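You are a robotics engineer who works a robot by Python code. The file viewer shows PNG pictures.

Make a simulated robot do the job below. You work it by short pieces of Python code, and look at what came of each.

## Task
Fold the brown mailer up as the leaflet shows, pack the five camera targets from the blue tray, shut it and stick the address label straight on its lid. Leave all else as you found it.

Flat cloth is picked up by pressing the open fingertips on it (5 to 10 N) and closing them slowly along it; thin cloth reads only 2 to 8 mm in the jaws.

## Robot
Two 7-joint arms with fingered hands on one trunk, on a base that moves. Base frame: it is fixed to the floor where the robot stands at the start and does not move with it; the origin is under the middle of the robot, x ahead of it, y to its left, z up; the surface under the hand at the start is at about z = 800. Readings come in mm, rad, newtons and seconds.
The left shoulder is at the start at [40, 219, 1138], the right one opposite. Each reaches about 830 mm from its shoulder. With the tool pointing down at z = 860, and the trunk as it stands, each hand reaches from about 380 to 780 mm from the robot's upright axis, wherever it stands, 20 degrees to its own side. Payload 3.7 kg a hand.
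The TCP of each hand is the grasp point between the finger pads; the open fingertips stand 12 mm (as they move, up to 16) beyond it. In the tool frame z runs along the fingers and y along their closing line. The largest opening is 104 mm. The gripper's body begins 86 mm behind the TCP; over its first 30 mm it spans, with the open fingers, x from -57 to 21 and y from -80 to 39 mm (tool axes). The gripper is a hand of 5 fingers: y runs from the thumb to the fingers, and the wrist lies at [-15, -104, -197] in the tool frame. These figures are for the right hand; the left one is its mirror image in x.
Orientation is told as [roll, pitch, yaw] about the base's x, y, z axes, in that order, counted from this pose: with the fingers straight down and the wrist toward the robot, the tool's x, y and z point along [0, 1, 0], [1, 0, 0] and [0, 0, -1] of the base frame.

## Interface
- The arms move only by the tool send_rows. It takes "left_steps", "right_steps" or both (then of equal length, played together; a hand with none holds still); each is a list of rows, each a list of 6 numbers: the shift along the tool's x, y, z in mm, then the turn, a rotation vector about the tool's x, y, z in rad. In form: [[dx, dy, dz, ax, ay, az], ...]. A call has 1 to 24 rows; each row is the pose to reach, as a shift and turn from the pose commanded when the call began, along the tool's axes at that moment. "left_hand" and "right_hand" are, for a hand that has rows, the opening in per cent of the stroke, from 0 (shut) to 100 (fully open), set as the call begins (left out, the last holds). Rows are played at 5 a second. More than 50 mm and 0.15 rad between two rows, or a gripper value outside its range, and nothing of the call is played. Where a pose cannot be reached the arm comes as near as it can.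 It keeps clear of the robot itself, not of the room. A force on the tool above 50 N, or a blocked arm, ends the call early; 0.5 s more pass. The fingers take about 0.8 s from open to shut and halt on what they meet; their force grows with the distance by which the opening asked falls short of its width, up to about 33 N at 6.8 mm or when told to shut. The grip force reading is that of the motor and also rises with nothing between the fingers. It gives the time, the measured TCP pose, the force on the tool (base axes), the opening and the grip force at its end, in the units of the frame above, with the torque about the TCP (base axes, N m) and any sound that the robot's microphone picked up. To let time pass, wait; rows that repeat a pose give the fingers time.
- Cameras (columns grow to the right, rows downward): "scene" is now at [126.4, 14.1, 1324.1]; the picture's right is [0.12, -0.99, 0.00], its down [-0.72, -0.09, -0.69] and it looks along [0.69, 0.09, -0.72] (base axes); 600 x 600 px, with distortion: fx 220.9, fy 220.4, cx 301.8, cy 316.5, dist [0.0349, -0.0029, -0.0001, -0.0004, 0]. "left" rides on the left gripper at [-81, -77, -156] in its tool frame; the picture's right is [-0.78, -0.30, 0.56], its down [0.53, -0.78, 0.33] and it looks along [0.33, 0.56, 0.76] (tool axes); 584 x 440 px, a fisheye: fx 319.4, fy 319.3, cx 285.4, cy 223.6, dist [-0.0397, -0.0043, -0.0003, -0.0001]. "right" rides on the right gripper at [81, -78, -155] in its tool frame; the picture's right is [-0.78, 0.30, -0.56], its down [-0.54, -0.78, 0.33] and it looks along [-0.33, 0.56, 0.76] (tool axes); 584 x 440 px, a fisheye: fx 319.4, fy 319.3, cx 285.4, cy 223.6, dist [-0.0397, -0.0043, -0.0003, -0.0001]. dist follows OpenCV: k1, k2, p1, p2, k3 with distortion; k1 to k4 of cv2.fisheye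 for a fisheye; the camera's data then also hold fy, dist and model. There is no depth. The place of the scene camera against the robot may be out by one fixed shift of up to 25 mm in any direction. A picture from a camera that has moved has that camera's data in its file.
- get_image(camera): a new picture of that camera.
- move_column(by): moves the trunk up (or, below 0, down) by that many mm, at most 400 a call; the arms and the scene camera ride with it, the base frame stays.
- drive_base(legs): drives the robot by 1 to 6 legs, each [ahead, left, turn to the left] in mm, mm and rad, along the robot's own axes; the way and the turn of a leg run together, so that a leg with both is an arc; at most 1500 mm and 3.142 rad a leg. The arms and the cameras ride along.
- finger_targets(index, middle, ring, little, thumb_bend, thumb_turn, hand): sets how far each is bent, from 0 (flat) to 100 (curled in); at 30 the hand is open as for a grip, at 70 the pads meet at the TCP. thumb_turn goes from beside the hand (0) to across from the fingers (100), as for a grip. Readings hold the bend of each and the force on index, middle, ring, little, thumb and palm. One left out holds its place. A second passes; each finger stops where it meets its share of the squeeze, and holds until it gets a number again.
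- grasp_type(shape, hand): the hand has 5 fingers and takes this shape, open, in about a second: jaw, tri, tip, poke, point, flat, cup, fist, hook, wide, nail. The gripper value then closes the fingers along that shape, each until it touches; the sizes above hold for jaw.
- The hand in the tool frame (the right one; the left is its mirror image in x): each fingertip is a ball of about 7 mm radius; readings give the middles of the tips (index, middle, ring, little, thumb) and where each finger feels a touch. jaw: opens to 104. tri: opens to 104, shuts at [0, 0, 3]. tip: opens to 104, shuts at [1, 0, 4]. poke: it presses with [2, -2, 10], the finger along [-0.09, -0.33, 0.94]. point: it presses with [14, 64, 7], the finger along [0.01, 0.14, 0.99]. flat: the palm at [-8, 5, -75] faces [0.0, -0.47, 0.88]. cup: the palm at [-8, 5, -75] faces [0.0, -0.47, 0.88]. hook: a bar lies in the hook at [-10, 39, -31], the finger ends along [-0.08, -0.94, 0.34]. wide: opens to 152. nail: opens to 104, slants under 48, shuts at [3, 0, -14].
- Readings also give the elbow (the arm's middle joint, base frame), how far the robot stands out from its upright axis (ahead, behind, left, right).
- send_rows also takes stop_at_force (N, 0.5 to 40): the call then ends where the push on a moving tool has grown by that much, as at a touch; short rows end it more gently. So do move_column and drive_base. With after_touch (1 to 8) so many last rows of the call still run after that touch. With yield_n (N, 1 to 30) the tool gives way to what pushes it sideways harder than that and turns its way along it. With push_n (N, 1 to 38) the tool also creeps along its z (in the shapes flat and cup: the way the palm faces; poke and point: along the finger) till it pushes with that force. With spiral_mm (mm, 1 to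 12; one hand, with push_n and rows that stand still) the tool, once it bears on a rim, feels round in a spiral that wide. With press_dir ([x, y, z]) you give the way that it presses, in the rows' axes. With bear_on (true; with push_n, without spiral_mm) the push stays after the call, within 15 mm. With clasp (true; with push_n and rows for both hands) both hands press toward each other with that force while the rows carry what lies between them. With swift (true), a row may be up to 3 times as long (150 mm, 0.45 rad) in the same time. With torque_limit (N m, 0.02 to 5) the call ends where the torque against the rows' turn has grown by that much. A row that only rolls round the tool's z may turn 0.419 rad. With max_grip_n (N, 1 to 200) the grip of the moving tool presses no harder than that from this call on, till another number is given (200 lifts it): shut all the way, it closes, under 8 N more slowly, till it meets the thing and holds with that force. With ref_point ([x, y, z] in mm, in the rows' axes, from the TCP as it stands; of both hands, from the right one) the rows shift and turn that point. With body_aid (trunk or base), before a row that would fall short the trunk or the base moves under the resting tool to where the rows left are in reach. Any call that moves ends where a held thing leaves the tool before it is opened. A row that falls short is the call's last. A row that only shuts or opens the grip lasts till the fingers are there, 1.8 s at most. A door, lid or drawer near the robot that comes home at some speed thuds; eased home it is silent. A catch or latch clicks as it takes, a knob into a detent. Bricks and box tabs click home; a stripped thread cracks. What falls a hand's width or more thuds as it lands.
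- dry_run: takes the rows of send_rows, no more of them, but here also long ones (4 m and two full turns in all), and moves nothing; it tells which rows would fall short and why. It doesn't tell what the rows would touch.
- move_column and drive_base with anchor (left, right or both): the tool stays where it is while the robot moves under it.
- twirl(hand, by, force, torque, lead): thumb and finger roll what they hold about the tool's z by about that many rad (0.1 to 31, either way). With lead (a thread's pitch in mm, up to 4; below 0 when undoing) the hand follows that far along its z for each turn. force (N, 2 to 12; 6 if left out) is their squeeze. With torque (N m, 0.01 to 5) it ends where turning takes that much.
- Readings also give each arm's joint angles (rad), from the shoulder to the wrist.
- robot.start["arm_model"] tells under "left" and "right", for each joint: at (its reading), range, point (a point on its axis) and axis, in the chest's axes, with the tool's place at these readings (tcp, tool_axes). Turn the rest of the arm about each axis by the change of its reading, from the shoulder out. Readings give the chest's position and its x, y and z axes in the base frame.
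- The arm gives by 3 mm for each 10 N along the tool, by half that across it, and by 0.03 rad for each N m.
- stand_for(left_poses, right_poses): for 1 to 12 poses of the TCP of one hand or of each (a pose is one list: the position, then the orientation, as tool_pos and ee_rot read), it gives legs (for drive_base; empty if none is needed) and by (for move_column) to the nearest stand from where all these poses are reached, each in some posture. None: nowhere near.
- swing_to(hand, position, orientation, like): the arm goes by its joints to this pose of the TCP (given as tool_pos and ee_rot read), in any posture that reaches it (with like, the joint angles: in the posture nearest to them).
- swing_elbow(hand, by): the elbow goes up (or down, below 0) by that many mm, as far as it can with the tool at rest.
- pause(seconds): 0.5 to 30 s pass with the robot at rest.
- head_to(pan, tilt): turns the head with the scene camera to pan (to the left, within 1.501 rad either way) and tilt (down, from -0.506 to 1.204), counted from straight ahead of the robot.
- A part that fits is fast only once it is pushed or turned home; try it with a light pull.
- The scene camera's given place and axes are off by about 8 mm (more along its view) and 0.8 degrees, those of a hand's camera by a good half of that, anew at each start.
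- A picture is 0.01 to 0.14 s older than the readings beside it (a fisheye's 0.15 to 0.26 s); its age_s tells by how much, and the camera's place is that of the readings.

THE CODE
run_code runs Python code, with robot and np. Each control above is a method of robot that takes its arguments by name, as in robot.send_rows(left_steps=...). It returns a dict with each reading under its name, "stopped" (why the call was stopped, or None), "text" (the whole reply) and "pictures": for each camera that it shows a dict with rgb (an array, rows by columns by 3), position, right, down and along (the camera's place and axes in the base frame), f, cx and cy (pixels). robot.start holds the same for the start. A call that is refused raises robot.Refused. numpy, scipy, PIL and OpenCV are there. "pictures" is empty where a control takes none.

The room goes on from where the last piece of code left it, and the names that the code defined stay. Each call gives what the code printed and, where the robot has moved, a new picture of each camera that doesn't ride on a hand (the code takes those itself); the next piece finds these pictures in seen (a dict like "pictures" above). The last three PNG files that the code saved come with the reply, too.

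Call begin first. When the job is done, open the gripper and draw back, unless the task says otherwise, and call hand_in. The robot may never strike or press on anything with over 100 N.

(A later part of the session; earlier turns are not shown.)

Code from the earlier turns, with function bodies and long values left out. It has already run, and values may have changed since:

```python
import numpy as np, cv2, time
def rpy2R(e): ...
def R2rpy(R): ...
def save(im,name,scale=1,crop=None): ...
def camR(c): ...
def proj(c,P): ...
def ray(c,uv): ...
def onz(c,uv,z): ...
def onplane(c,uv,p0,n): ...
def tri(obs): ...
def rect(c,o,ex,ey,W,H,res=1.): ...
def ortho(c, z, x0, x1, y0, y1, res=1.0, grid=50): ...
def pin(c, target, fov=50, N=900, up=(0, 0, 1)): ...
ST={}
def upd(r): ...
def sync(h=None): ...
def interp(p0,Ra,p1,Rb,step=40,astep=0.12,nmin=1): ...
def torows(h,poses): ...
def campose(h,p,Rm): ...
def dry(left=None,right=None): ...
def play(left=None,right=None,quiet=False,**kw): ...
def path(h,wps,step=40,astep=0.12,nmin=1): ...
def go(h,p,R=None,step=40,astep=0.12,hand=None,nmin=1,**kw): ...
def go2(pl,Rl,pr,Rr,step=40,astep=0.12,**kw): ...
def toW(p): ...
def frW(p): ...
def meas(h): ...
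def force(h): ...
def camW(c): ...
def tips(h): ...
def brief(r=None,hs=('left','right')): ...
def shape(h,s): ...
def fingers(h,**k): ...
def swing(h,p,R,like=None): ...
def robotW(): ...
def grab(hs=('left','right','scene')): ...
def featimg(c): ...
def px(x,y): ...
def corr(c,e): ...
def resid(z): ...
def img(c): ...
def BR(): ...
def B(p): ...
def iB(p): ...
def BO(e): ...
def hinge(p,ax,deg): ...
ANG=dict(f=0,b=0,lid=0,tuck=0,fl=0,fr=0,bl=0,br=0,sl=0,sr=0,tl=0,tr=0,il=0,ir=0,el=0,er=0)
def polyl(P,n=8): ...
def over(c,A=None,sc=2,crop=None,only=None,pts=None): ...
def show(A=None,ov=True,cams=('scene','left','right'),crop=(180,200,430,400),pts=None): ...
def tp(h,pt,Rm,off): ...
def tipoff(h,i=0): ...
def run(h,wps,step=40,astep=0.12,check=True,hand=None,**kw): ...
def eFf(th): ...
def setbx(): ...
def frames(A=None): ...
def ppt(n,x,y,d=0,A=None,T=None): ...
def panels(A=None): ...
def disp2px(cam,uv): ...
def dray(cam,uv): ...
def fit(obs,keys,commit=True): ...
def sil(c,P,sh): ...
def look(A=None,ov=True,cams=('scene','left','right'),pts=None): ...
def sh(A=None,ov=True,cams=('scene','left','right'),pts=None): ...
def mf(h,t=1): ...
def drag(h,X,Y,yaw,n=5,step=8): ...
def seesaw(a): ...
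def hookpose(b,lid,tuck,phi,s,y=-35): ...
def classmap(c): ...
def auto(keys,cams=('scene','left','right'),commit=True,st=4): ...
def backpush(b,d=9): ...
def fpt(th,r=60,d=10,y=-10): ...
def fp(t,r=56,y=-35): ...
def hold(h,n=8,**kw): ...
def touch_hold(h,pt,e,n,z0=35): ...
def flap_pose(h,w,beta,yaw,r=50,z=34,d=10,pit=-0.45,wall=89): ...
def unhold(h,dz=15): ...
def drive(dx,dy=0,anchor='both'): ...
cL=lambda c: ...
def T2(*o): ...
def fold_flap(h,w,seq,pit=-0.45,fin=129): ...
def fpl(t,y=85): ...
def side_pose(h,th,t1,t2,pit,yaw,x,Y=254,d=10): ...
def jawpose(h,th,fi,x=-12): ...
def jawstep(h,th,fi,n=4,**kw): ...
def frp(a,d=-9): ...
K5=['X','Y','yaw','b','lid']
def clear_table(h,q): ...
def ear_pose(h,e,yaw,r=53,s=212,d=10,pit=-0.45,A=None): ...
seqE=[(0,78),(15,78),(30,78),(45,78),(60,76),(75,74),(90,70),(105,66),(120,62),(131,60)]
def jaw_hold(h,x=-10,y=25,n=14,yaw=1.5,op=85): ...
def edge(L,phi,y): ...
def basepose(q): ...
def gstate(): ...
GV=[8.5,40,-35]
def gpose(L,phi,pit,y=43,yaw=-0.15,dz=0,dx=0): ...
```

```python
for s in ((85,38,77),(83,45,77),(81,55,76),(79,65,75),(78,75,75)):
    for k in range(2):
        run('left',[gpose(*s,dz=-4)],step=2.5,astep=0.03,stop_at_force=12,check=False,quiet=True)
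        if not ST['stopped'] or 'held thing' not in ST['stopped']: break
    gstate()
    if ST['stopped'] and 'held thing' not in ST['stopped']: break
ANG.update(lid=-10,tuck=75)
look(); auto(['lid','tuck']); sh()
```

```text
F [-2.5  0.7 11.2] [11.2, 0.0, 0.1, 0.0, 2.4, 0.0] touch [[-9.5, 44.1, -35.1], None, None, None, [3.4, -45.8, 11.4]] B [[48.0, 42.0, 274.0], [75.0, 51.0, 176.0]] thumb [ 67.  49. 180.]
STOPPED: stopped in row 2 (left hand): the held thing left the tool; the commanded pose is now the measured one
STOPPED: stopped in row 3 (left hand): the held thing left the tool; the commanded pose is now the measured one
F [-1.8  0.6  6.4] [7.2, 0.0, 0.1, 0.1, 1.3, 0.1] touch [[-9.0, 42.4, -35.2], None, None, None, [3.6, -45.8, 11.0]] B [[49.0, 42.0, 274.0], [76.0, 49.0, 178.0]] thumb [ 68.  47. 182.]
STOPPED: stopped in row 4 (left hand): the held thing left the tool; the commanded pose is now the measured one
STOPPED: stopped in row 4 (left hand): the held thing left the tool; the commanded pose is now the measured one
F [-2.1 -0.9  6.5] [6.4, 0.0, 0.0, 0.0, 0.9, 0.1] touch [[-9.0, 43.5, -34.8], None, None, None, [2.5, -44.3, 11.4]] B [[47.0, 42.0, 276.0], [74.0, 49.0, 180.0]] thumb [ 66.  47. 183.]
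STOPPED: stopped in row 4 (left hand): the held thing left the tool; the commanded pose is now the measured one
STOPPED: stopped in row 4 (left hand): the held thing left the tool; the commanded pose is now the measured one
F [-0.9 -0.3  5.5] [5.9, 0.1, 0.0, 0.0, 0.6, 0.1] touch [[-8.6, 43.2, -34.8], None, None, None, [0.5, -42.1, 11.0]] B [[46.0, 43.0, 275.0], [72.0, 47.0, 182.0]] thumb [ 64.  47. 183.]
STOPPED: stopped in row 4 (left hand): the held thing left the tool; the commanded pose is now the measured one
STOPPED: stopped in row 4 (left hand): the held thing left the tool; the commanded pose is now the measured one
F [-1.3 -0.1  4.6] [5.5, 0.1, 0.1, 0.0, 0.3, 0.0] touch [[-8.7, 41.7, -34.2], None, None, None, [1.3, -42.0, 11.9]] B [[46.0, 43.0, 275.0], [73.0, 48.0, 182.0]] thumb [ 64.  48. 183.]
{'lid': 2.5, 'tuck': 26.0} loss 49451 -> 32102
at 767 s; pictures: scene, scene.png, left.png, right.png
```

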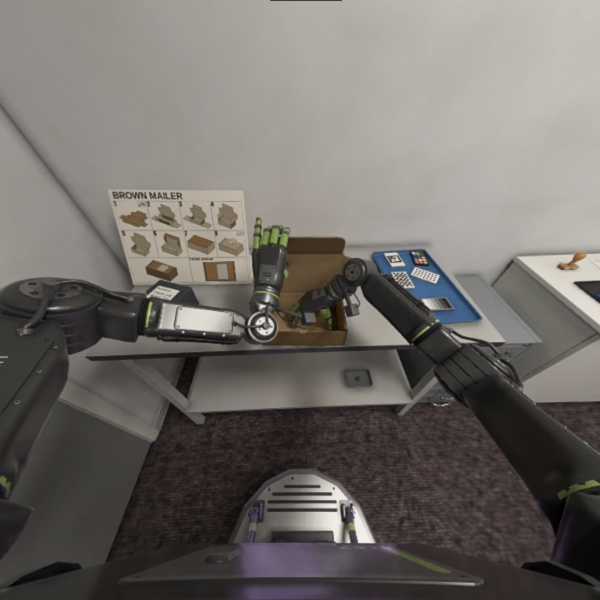

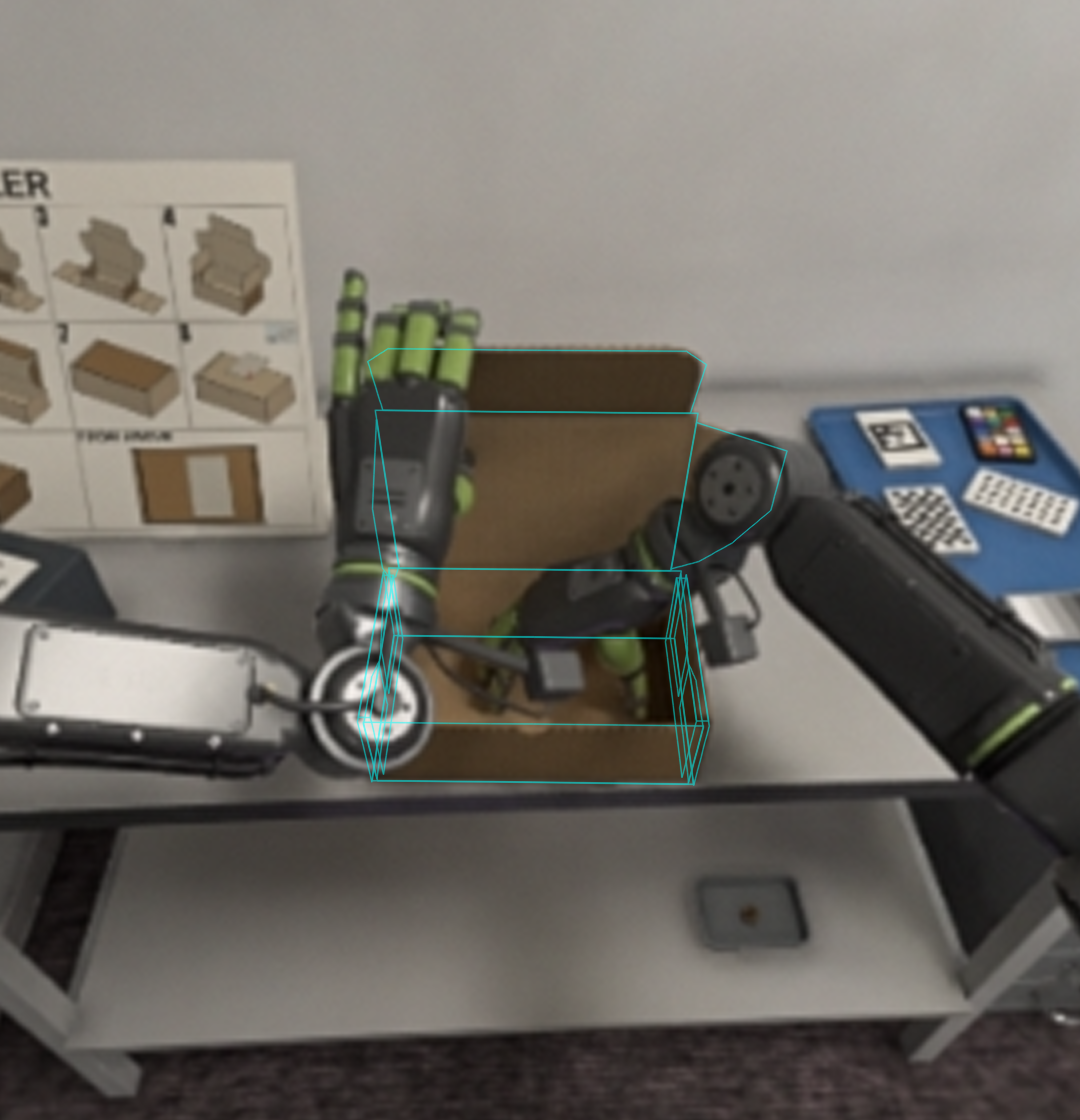

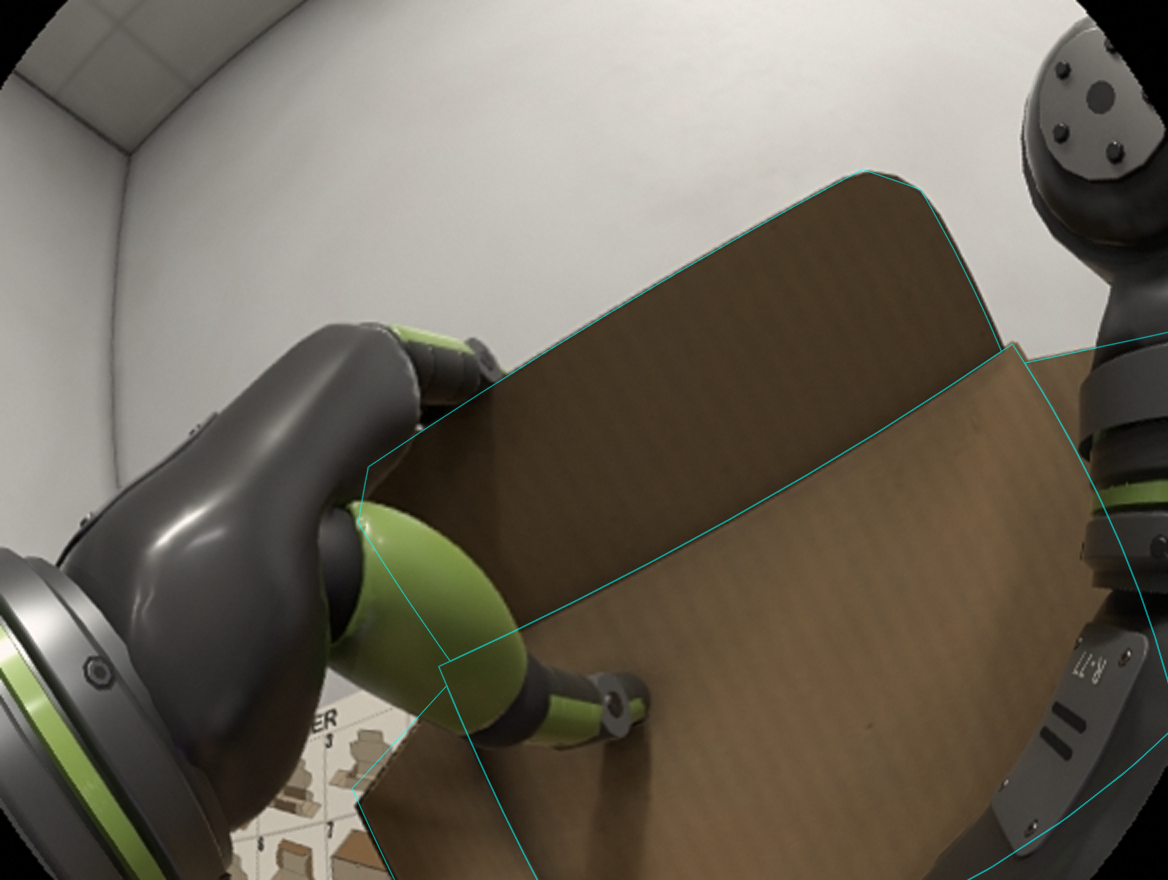

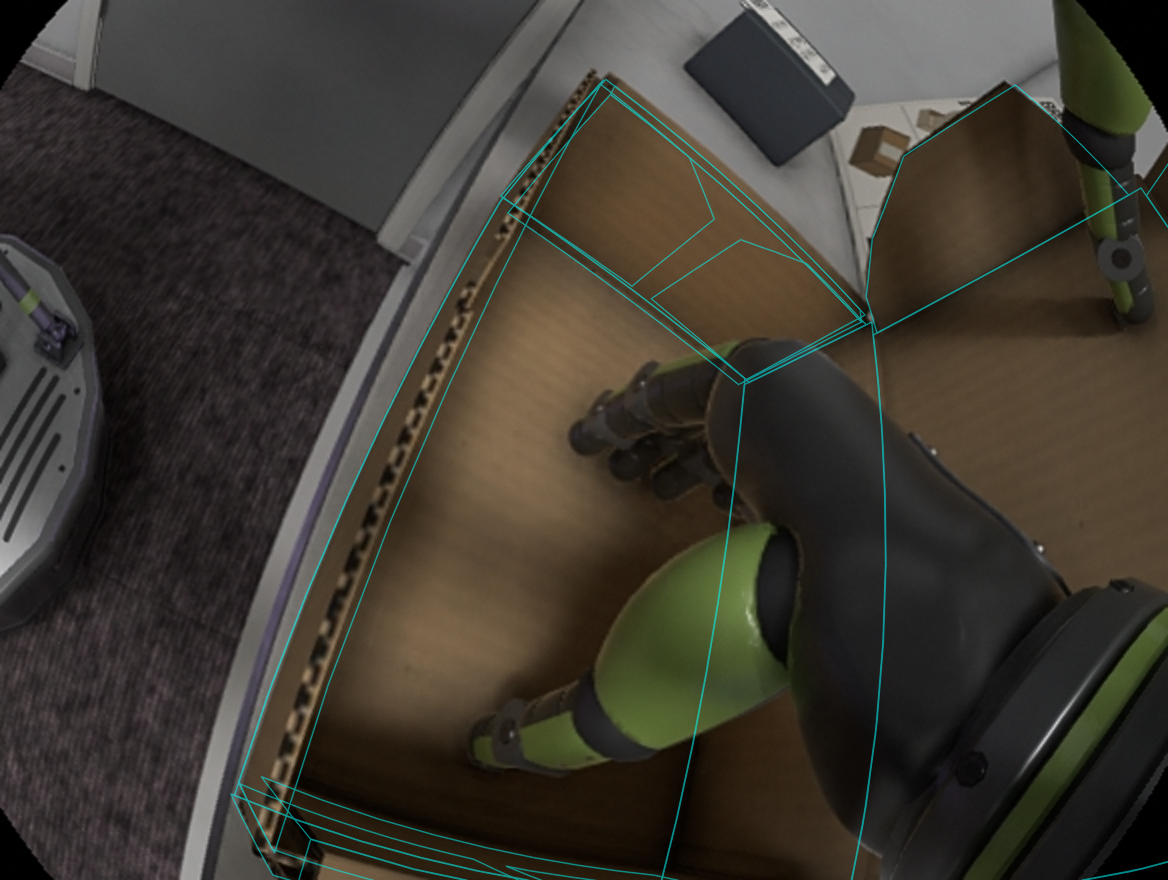

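```python
print(ST['left_bend'])
run('left',[gpose(86,33,72,dz=-4)],step=2.5,astep=0.03,check=False,quiet=True); gstate()
fingers('left',thumb_bend=10); gstate(); print(ST['left_fingertips'])
for s in ((83,45,72),(81,55,72),(79,65,72),(78,75,73)):
    for k in range(2):
        run('left',[gpose(*s,dz=-4)],step=2.5,astep=0.03,stop_at_force=12,check=False,quiet=True)
        if not ST['stopped'] or 'held thing' not in ST['stopped']: break
    gstate()
    if ST['stopped']: break
look(); auto(['lid','tuck']); sh()
```

```text
[40.0, 43.0, 42.0, 4.0, 42.0, 99.0]
STOPPED: stopped in row 1 (left hand): the held thing left the tool; the commanded pose is now the measured one
F [-0.  -0.9  3.6] [3.6, 0.1, 0.0, 0.1, 0.4, 0.0] touch [[-8.2, 41.1, -33.3], None, None, None, [0.8, -40.8, 10.0]] B [[46.0, 44.0, 274.0], [71.0, 49.0, 184.0]] thumb [ 63.  48. 183.]
F [ 0.2 -0.2  2.1] [2.6, 0.0, 0.1, 0.0, 0.0, 0.0] touch [[-8.8, 41.9, -35.3], None, None, None, None] B [[44.0, 44.0, 275.0]] thumb [ 49.  55. 156.]
[[-6.0, 45.3, 2.9], [11.4, 42.2, 4.4], [28.4, 44.2, 0.4], [51.6, 72.4, -32.4], [4.0, -73.1, -5.7]]
F [-0.9  0.7 10.8] [10.1, 0.0, 0.1, 0.1, 0.0, 0.1] touch [[-8.7, 45.7, -35.4], None, None, None, None] B [[48.0, 43.0, 275.0]] thumb [ 43.  55. 152.]
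F [-1.4  0.5  9.5] [9.8, 0.0, 0.3, 0.1, 0.1, 0.1] touch [[-8.4, 45.8, -35.8], None, None, None, None] B [[47.0, 44.0, 268.0]] thumb [ 42.  56. 146.]
F [-2.4  1.2  6.5] [6.6, 0.0, 0.0, 0.1, 0.0, 0.1] touch [[-9.0, 43.9, -35.9], None, None, None, None] B [[45.0, 43.0, 256.0]] thumb [ 40.  56. 135.]
F [-1.7  0.4  4.9] [5.0, 0.0, 0.0, 0.1, 0.1, 0.1] touch [[-9.1, 43.2, -36.7], None, None, None, None] B [[40.0, 42.0, 244.0]] thumb [ 38.  56. 124.]
{'lid': -8.5, 'tuck': 71.0} loss 45278 -> 31116
at 774 s; pictures: scene, scene.png, left.png, right.png
```

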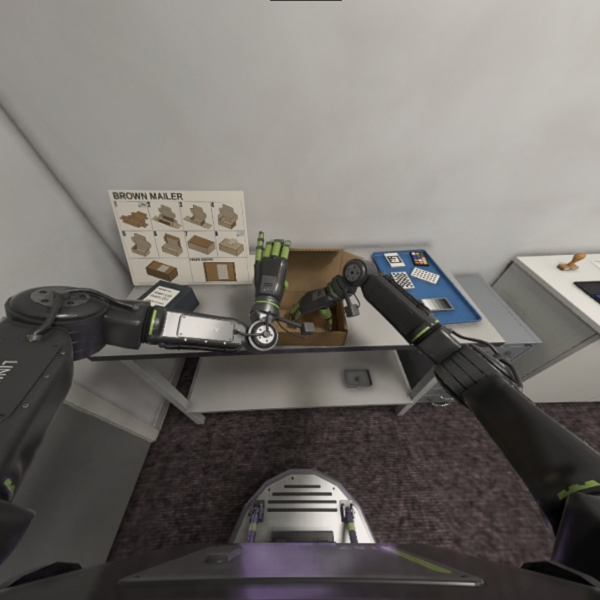

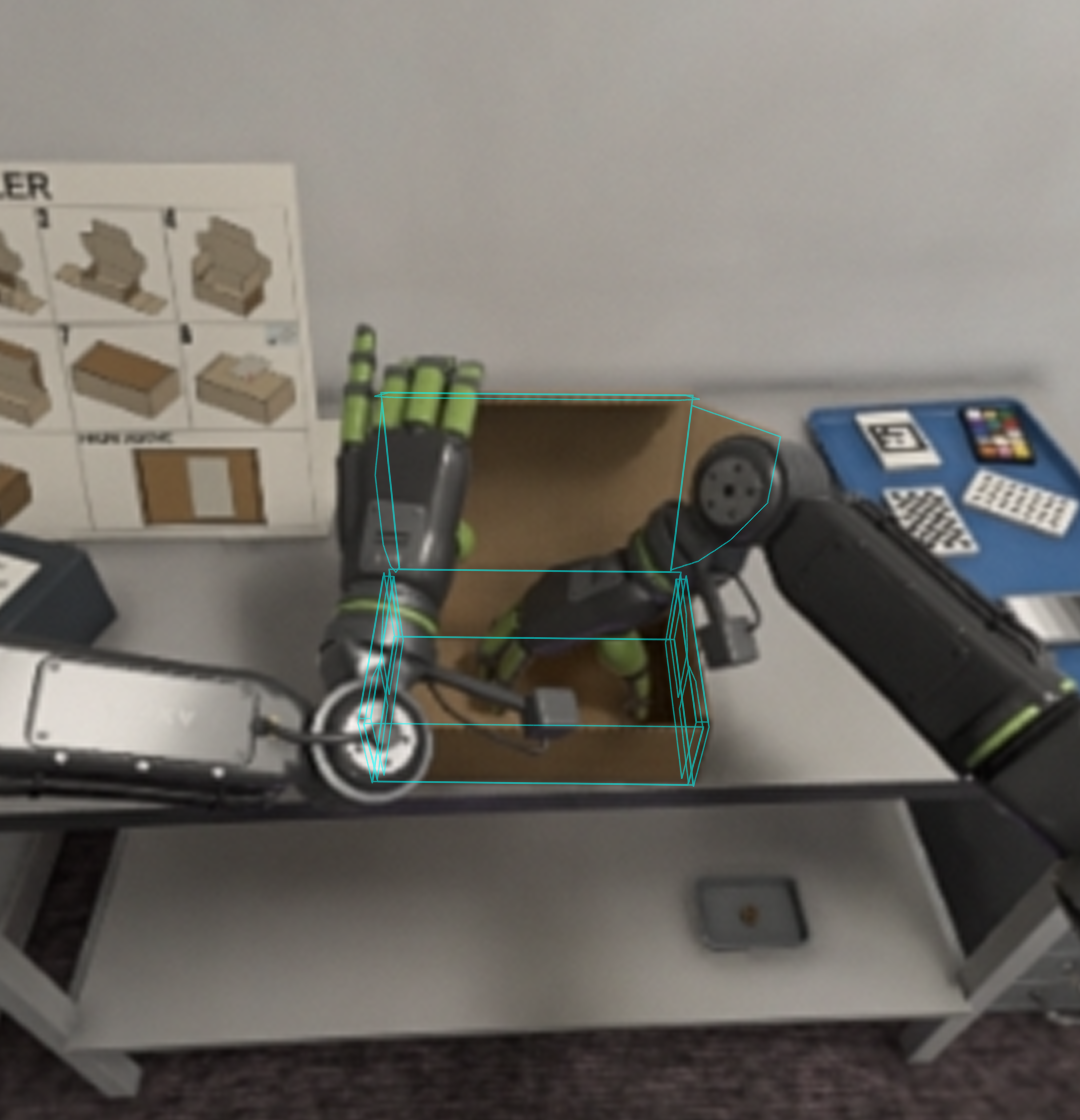

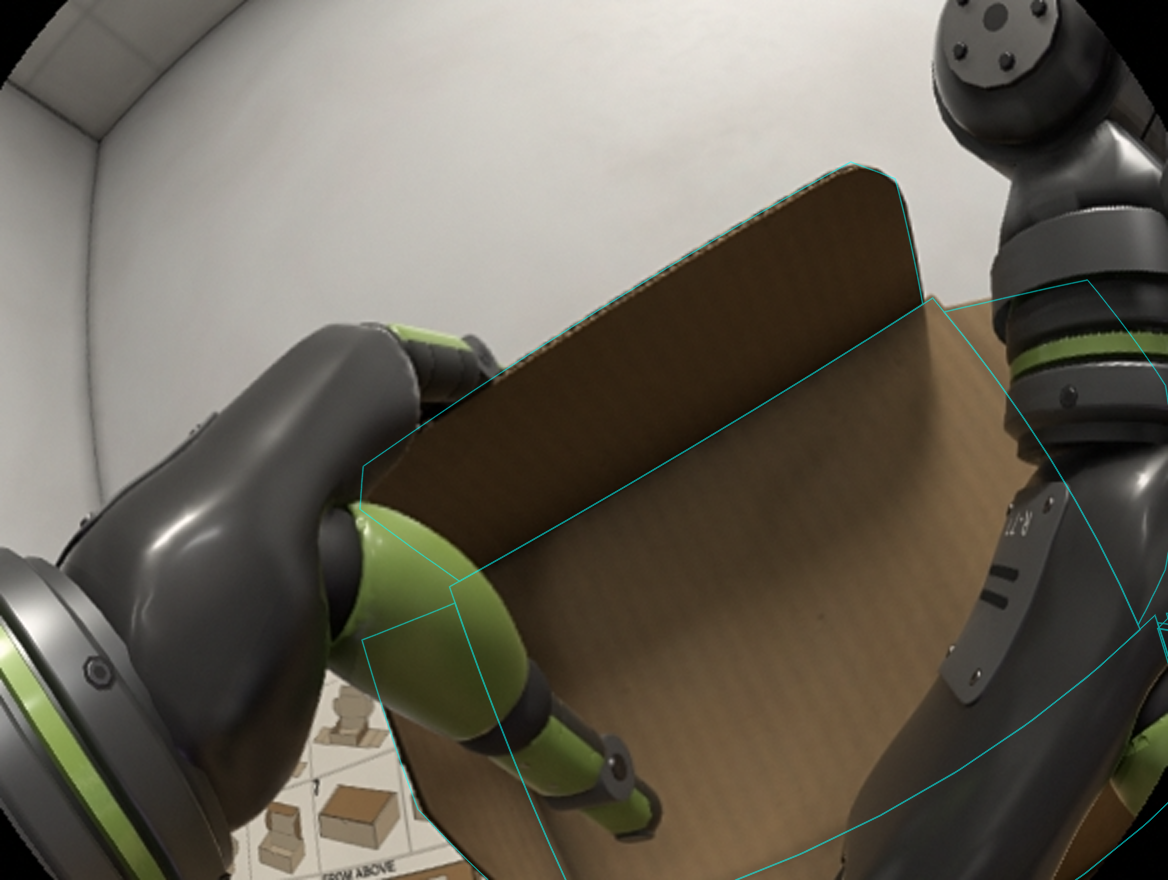

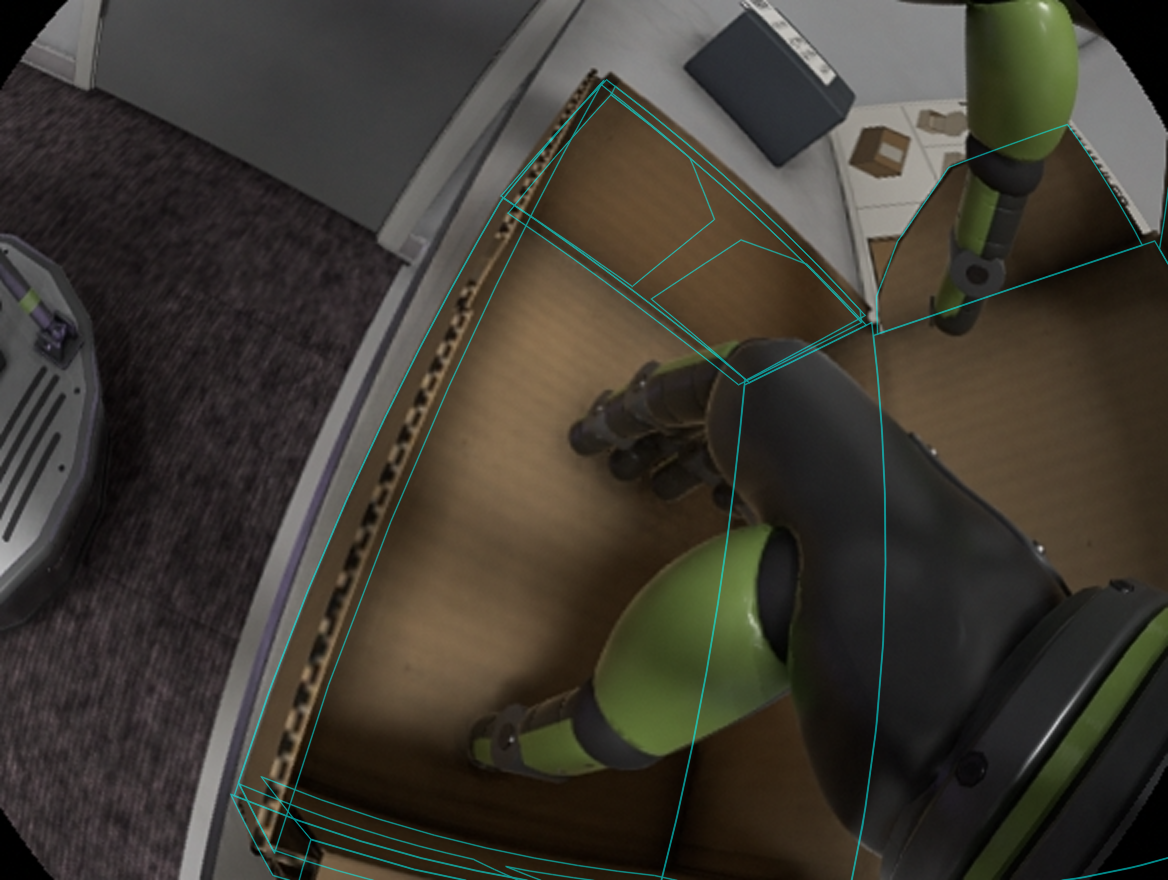

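```python
for s in ((75,85,74),(72,95,76),(70,102,78),(68,108,79)):
    run('left',[gpose(*s,dz=-4)],step=2.5,astep=0.03,stop_at_force=8,check=False,quiet=True); gstate()
    if ST['stopped']: break
ANG.update(lid=-19,tuck=105)
look(); auto(['lid','tuck']); sh()
```

```text
F [-1.7  1.1  5.8] [3.8, 1.7, 0.4, 0.0, 0.1, 0.1] touch [[-9.3, 42.0, -36.2], [11.9, 37.5, 3.4], [27.8, 38.0, -0.3], None, None] B [[45.0, 43.0, 234.0], [85.0, 58.0, 219.0], [84.0, 74.0, 221.0]] thumb [ 45.  56. 115.]
F [-0.1  0.2  6.2] [1.7, 3.5, 1.7, 0.0, 0.0, 0.0] touch [[-9.0, 41.4, -36.6], [11.0, 40.7, 4.3], [27.7, 40.0, 0.6], None, None] B [[50.0, 44.0, 226.0], [92.0, 58.0, 216.0], [91.0, 75.0, 216.0]] thumb [ 55.  56. 107.]
F [-1.   0.1  8.9] [0.9, 4.4, 2.6, 0.0, 0.1, 0.0] touch [[-5.8, 42.8, 3.2], [11.5, 42.9, 4.1], [28.3, 41.9, 0.2], None, None] B [[92.0, 40.0, 212.0], [96.0, 57.0, 212.0], [94.0, 74.0, 212.0]] thumb [ 62.  54. 101.]
F [ 0.2 -0.2  8. ] [0.9, 4.7, 2.9, 0.0, 0.0, 0.0] touch [[-6.0, 42.7, 4.1], [11.3, 42.8, 5.3], [28.1, 41.7, 0.9], None, None] B [[97.0, 40.0, 206.0], [101.0, 57.0, 206.0], [99.0, 74.0, 206.0]] thumb [69. 55. 94.]
{'lid': -20.0, 'tuck': 111.0} loss 32814 -> 30345
at 779 s; pictures: scene, scene.png, left.png, right.png
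```

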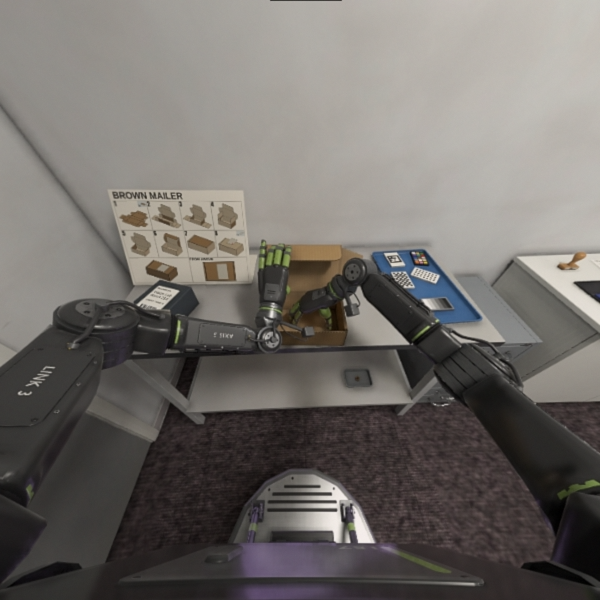

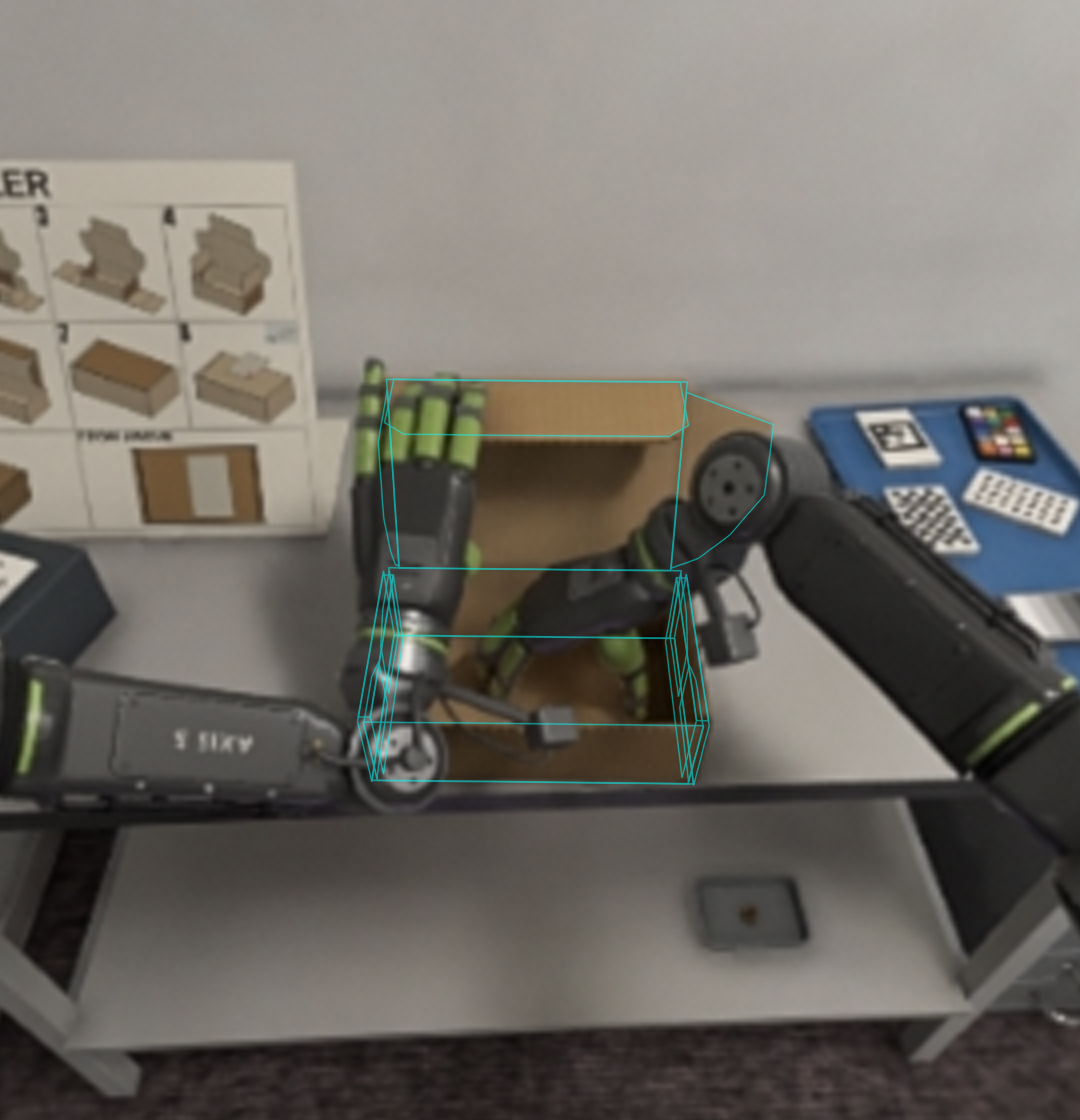

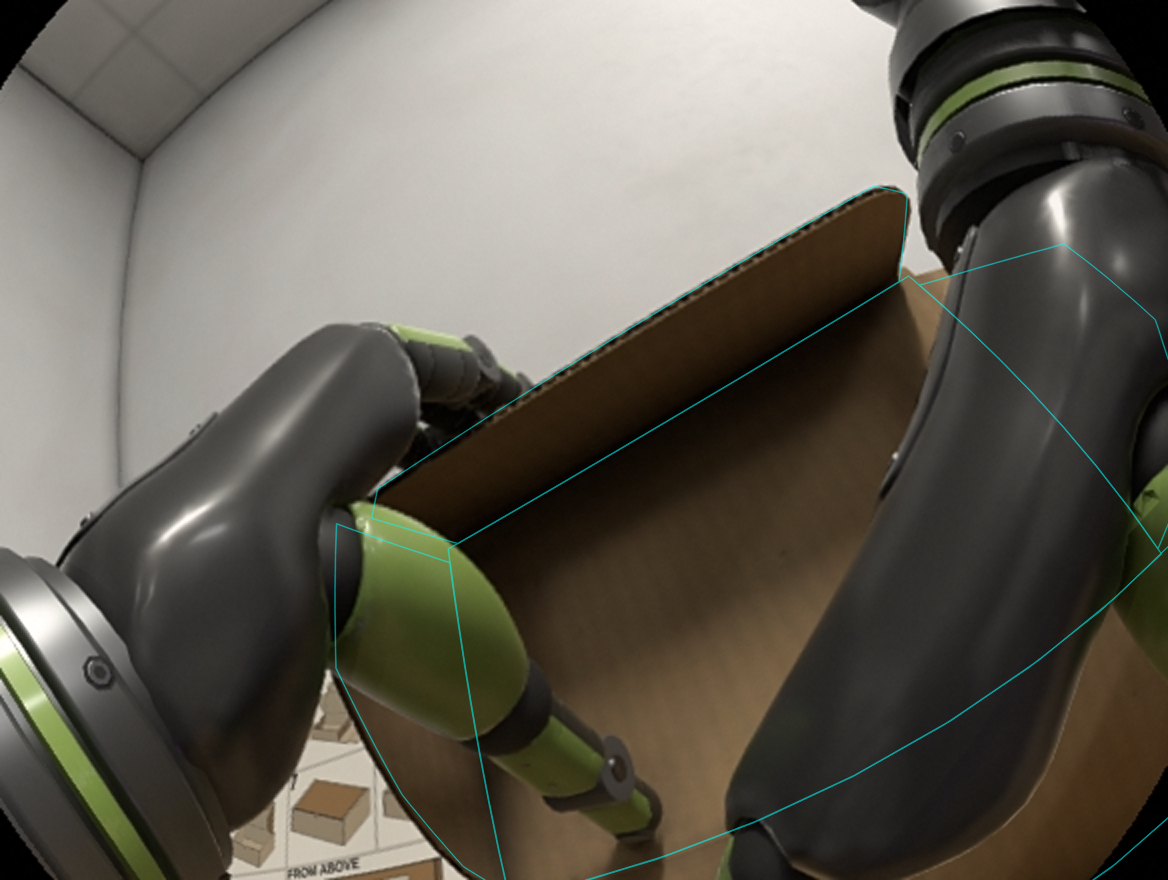

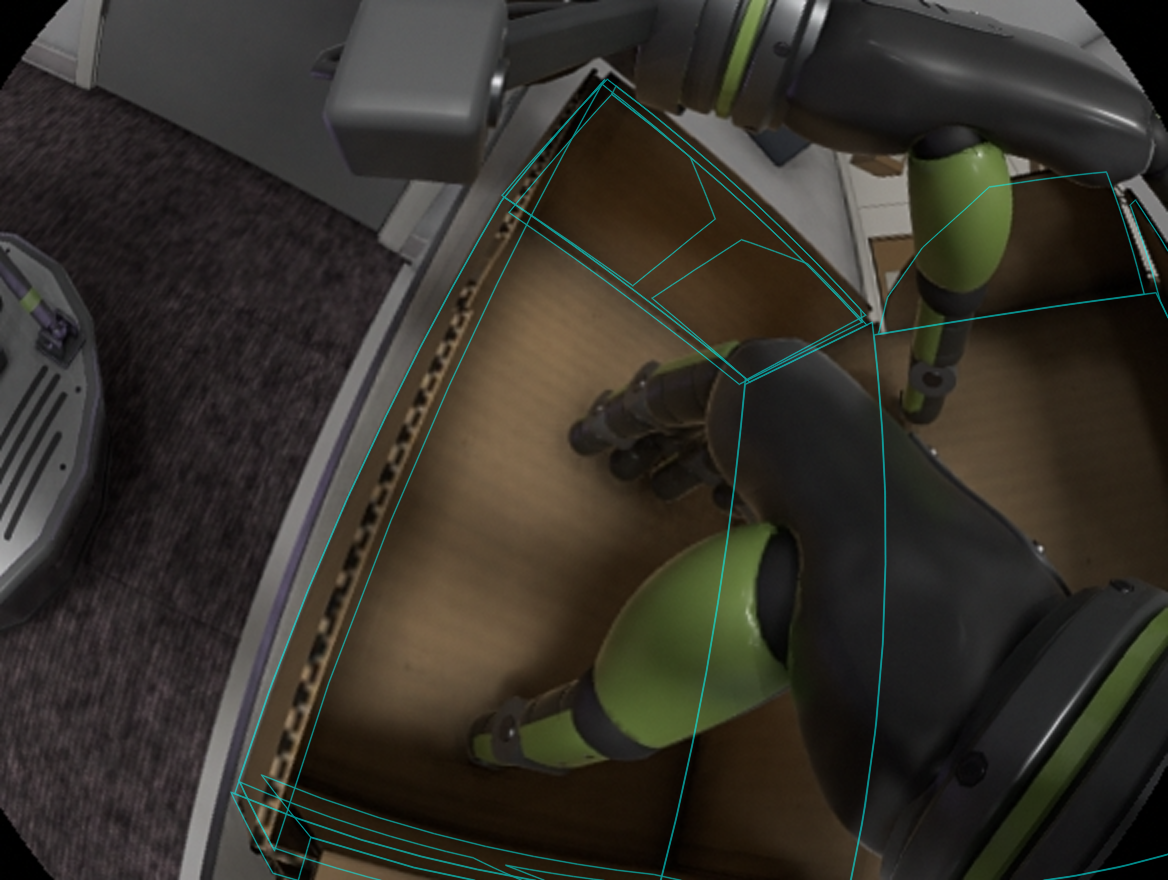

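```python
run('left',[gpose(72,98,76),gpose(77,85,73),gpose(81,72,70),gpose(81,72,66,dz=25),gpose(81,72,62,dz=35,dx=-90)],step=8,check=False,quiet=True)
ANG.update(lid=-4,tuck=74)
look(); auto(K5+['tuck','el']); sh()
```

```text
{'X': -50.0, 'Y': -3.0, 'yaw': -0.1, 'b': 79.7, 'lid': 4.4, 'tuck': 74.0, 'el': 93.0} loss 30901 -> 29921
at 785 s; pictures: scene, scene.png, left.png, right.png
```

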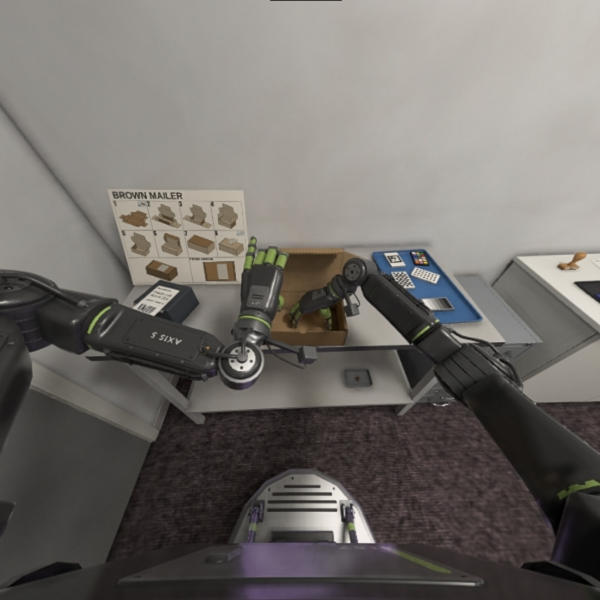

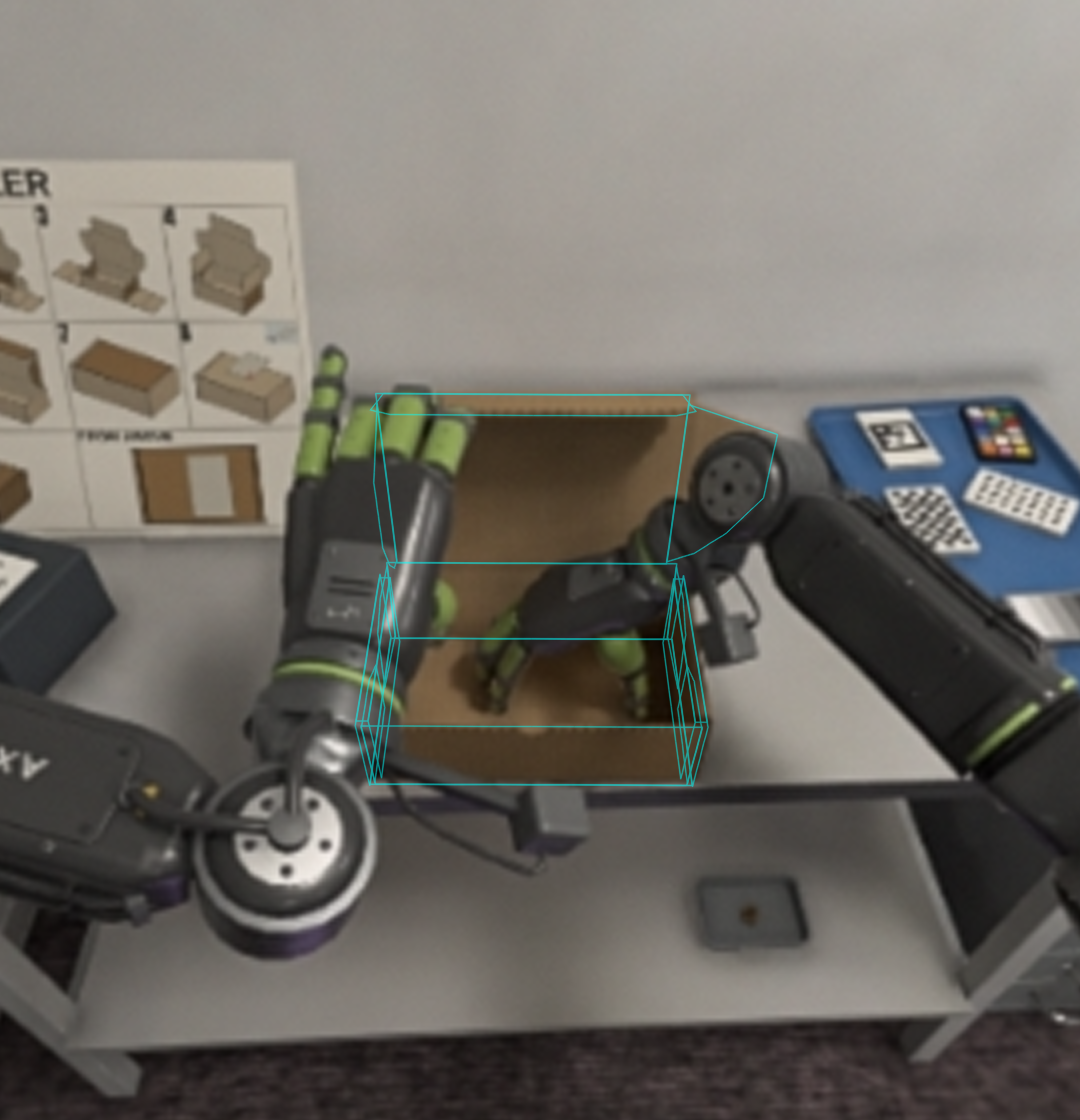

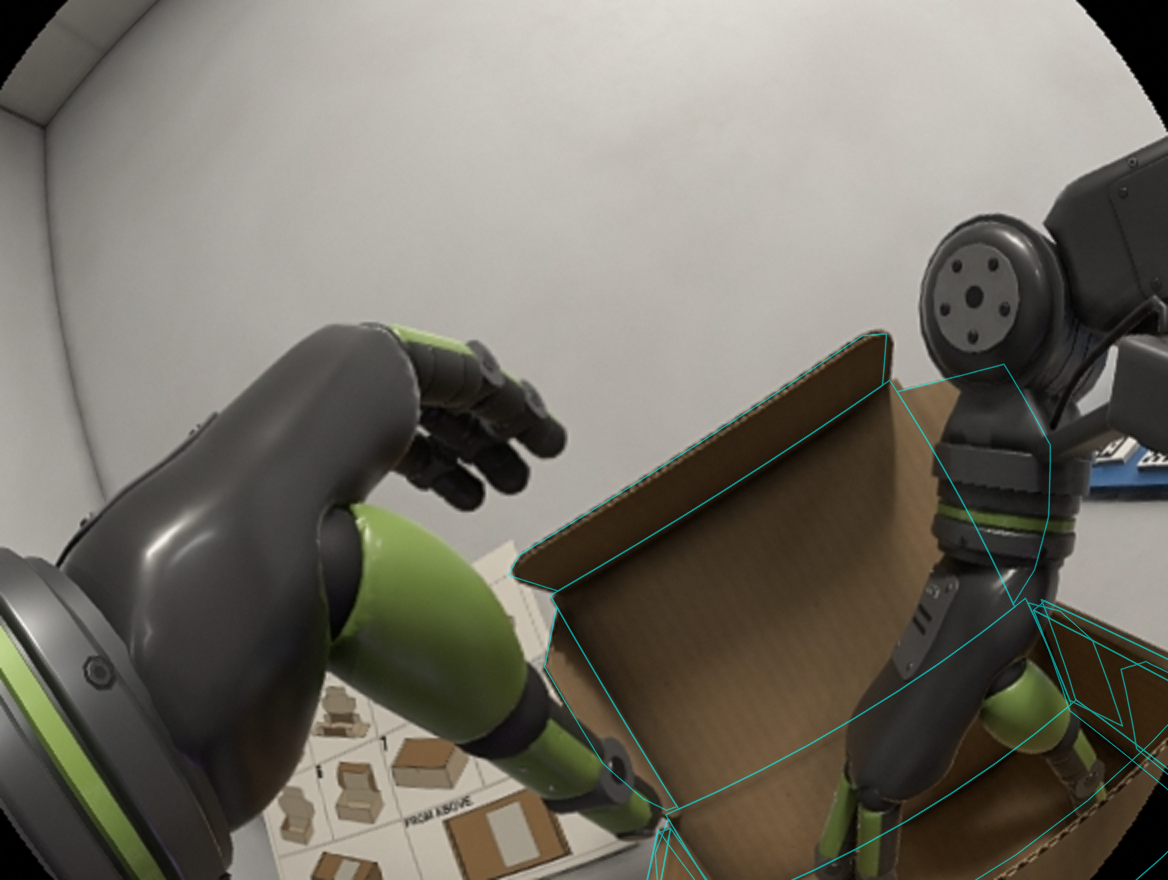

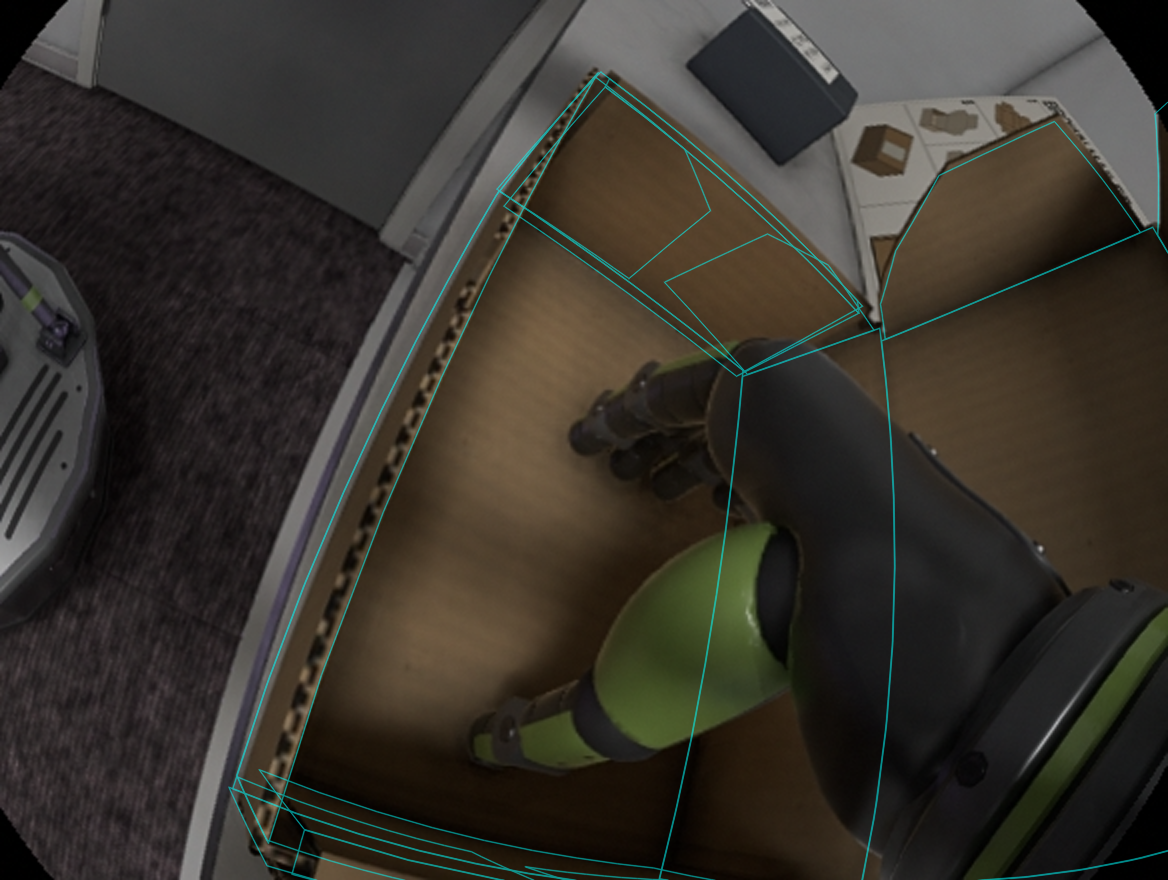

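```python
ANG.update(X=-48.5,Y=-4,yaw=-0.3,b=83,lid=1); setbx()
run('left',[(B([-60,200,190]),BO([0,-0.4,-0.6]))],step=30,quiet=True)
shape('left','jaw'); sync('left')
unhold('right',14)
run('right',[(B([-32,-27,60]),None),(B([-40,-30,115]),None)],step=15,stop_at_force=5,quiet=True)
run('right',[(B([-40,-240,160]),BO([0,-0.3,1.3]))],step=30,quiet=True)
shape('right','point'); sync('right')
drive(115)
Rh=BO([0,0,-0.25])
print(dry(left=[(B([-30,60,130]),Rh),(B([-10,15,110]),Rh),(B([-5,15,14]),Rh)]))
print(dry(right=[ear_pose('right',0,78,r=100,d=18),ear_pose('right',0,78,d=18)]+[ear_pose('right',*s) for s in seqE]))
```

```text
None [-502.   -3.   -0.]
every row is in reach
left fingertips at the last pose, as now bent (base frame): [[607.0, -121.0, 812.0], [618.0, -107.0, 811.0], [627.0, -95.0, 815.0], [633.0, -80.0, 834.0], [513.0, -51.0, 814.0]]
every row is in reach
right fingertips at the last pose, as now bent (base frame): [[575.0, -188.0, 947.0], [525.0, -263.0, 969.0], [531.0, -278.0, 973.0], [538.0, -287.0, 977.0], [543.0, -211.0, 958.0]]
at 800 s; pictures: scene
```

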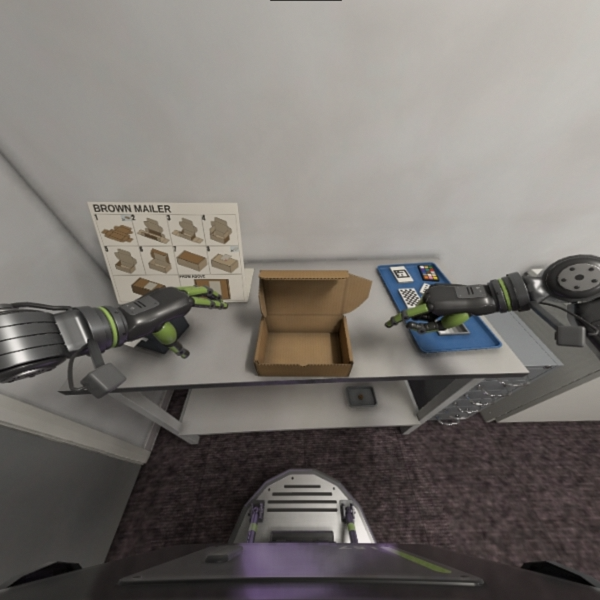

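```python
CROP=(170,170,440,440)
look(); auto(K5+['tuck','el'])
Rh=BO([0,0,-0.25])
run('left',[(B([-70,120,150]),BO([0,-0.2,-0.4])),(B([-40,20,125]),Rh)],step=30,hand=52,quiet=True)
run('left',[(B([-20,15,100]),Rh),(B([-10,15,60]),Rh),(B([-8,15,26]),Rh)],step=12,stop_at_force=4)
if not ST['stopped']:
    go('left',B([-8,15,7]),Rh,step=4,stop_at_force=3,quiet=True); hold('left',15)
    run('right',[ear_pose('right',0,78,r=100,d=18)],step=25,quiet=True)
    run('right',[ear_pose('right',0,78,d=18)],step=12,stop_at_force=4)
look(); auto(K5); sh(); brief()
```

```text
{'X': -47.5, 'Y': -6.0, 'yaw': -0.2, 'b': 85.5, 'lid': -3.5, 'tuck': 76.5, 'el': 91.5} loss 30165 -> 29735
Traceback (most recent call last):
  File "code109", line 4, in <module>
    run('left',[(B([-70,120,150]),BO([0,-0.2,-0.4])),(B([-40,20,125]),Rh)],step=30,hand=52,quiet=True)
    ~~~^^^^^^^^^^^^^^^^^^^^^^^^^^^^^^^^^^^^^^^^^^^^^^^^^^^^^^^^^^^^^^^^^^^^^^^^^^^^^^^^^^^^^^^^^^^^^^^
Exception: left hand would fall short: row 2, 3, 4 (row 2: joint 4 at its end (1 is at the shoulder); short by 23.0 mm and 0.07 rad; another posture of the arm reaches the last pose; with body_aid the robot looks for a place from which the rows are in reach)
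at 804 s; pictures: scene, scene.png, left.png, right.png
```

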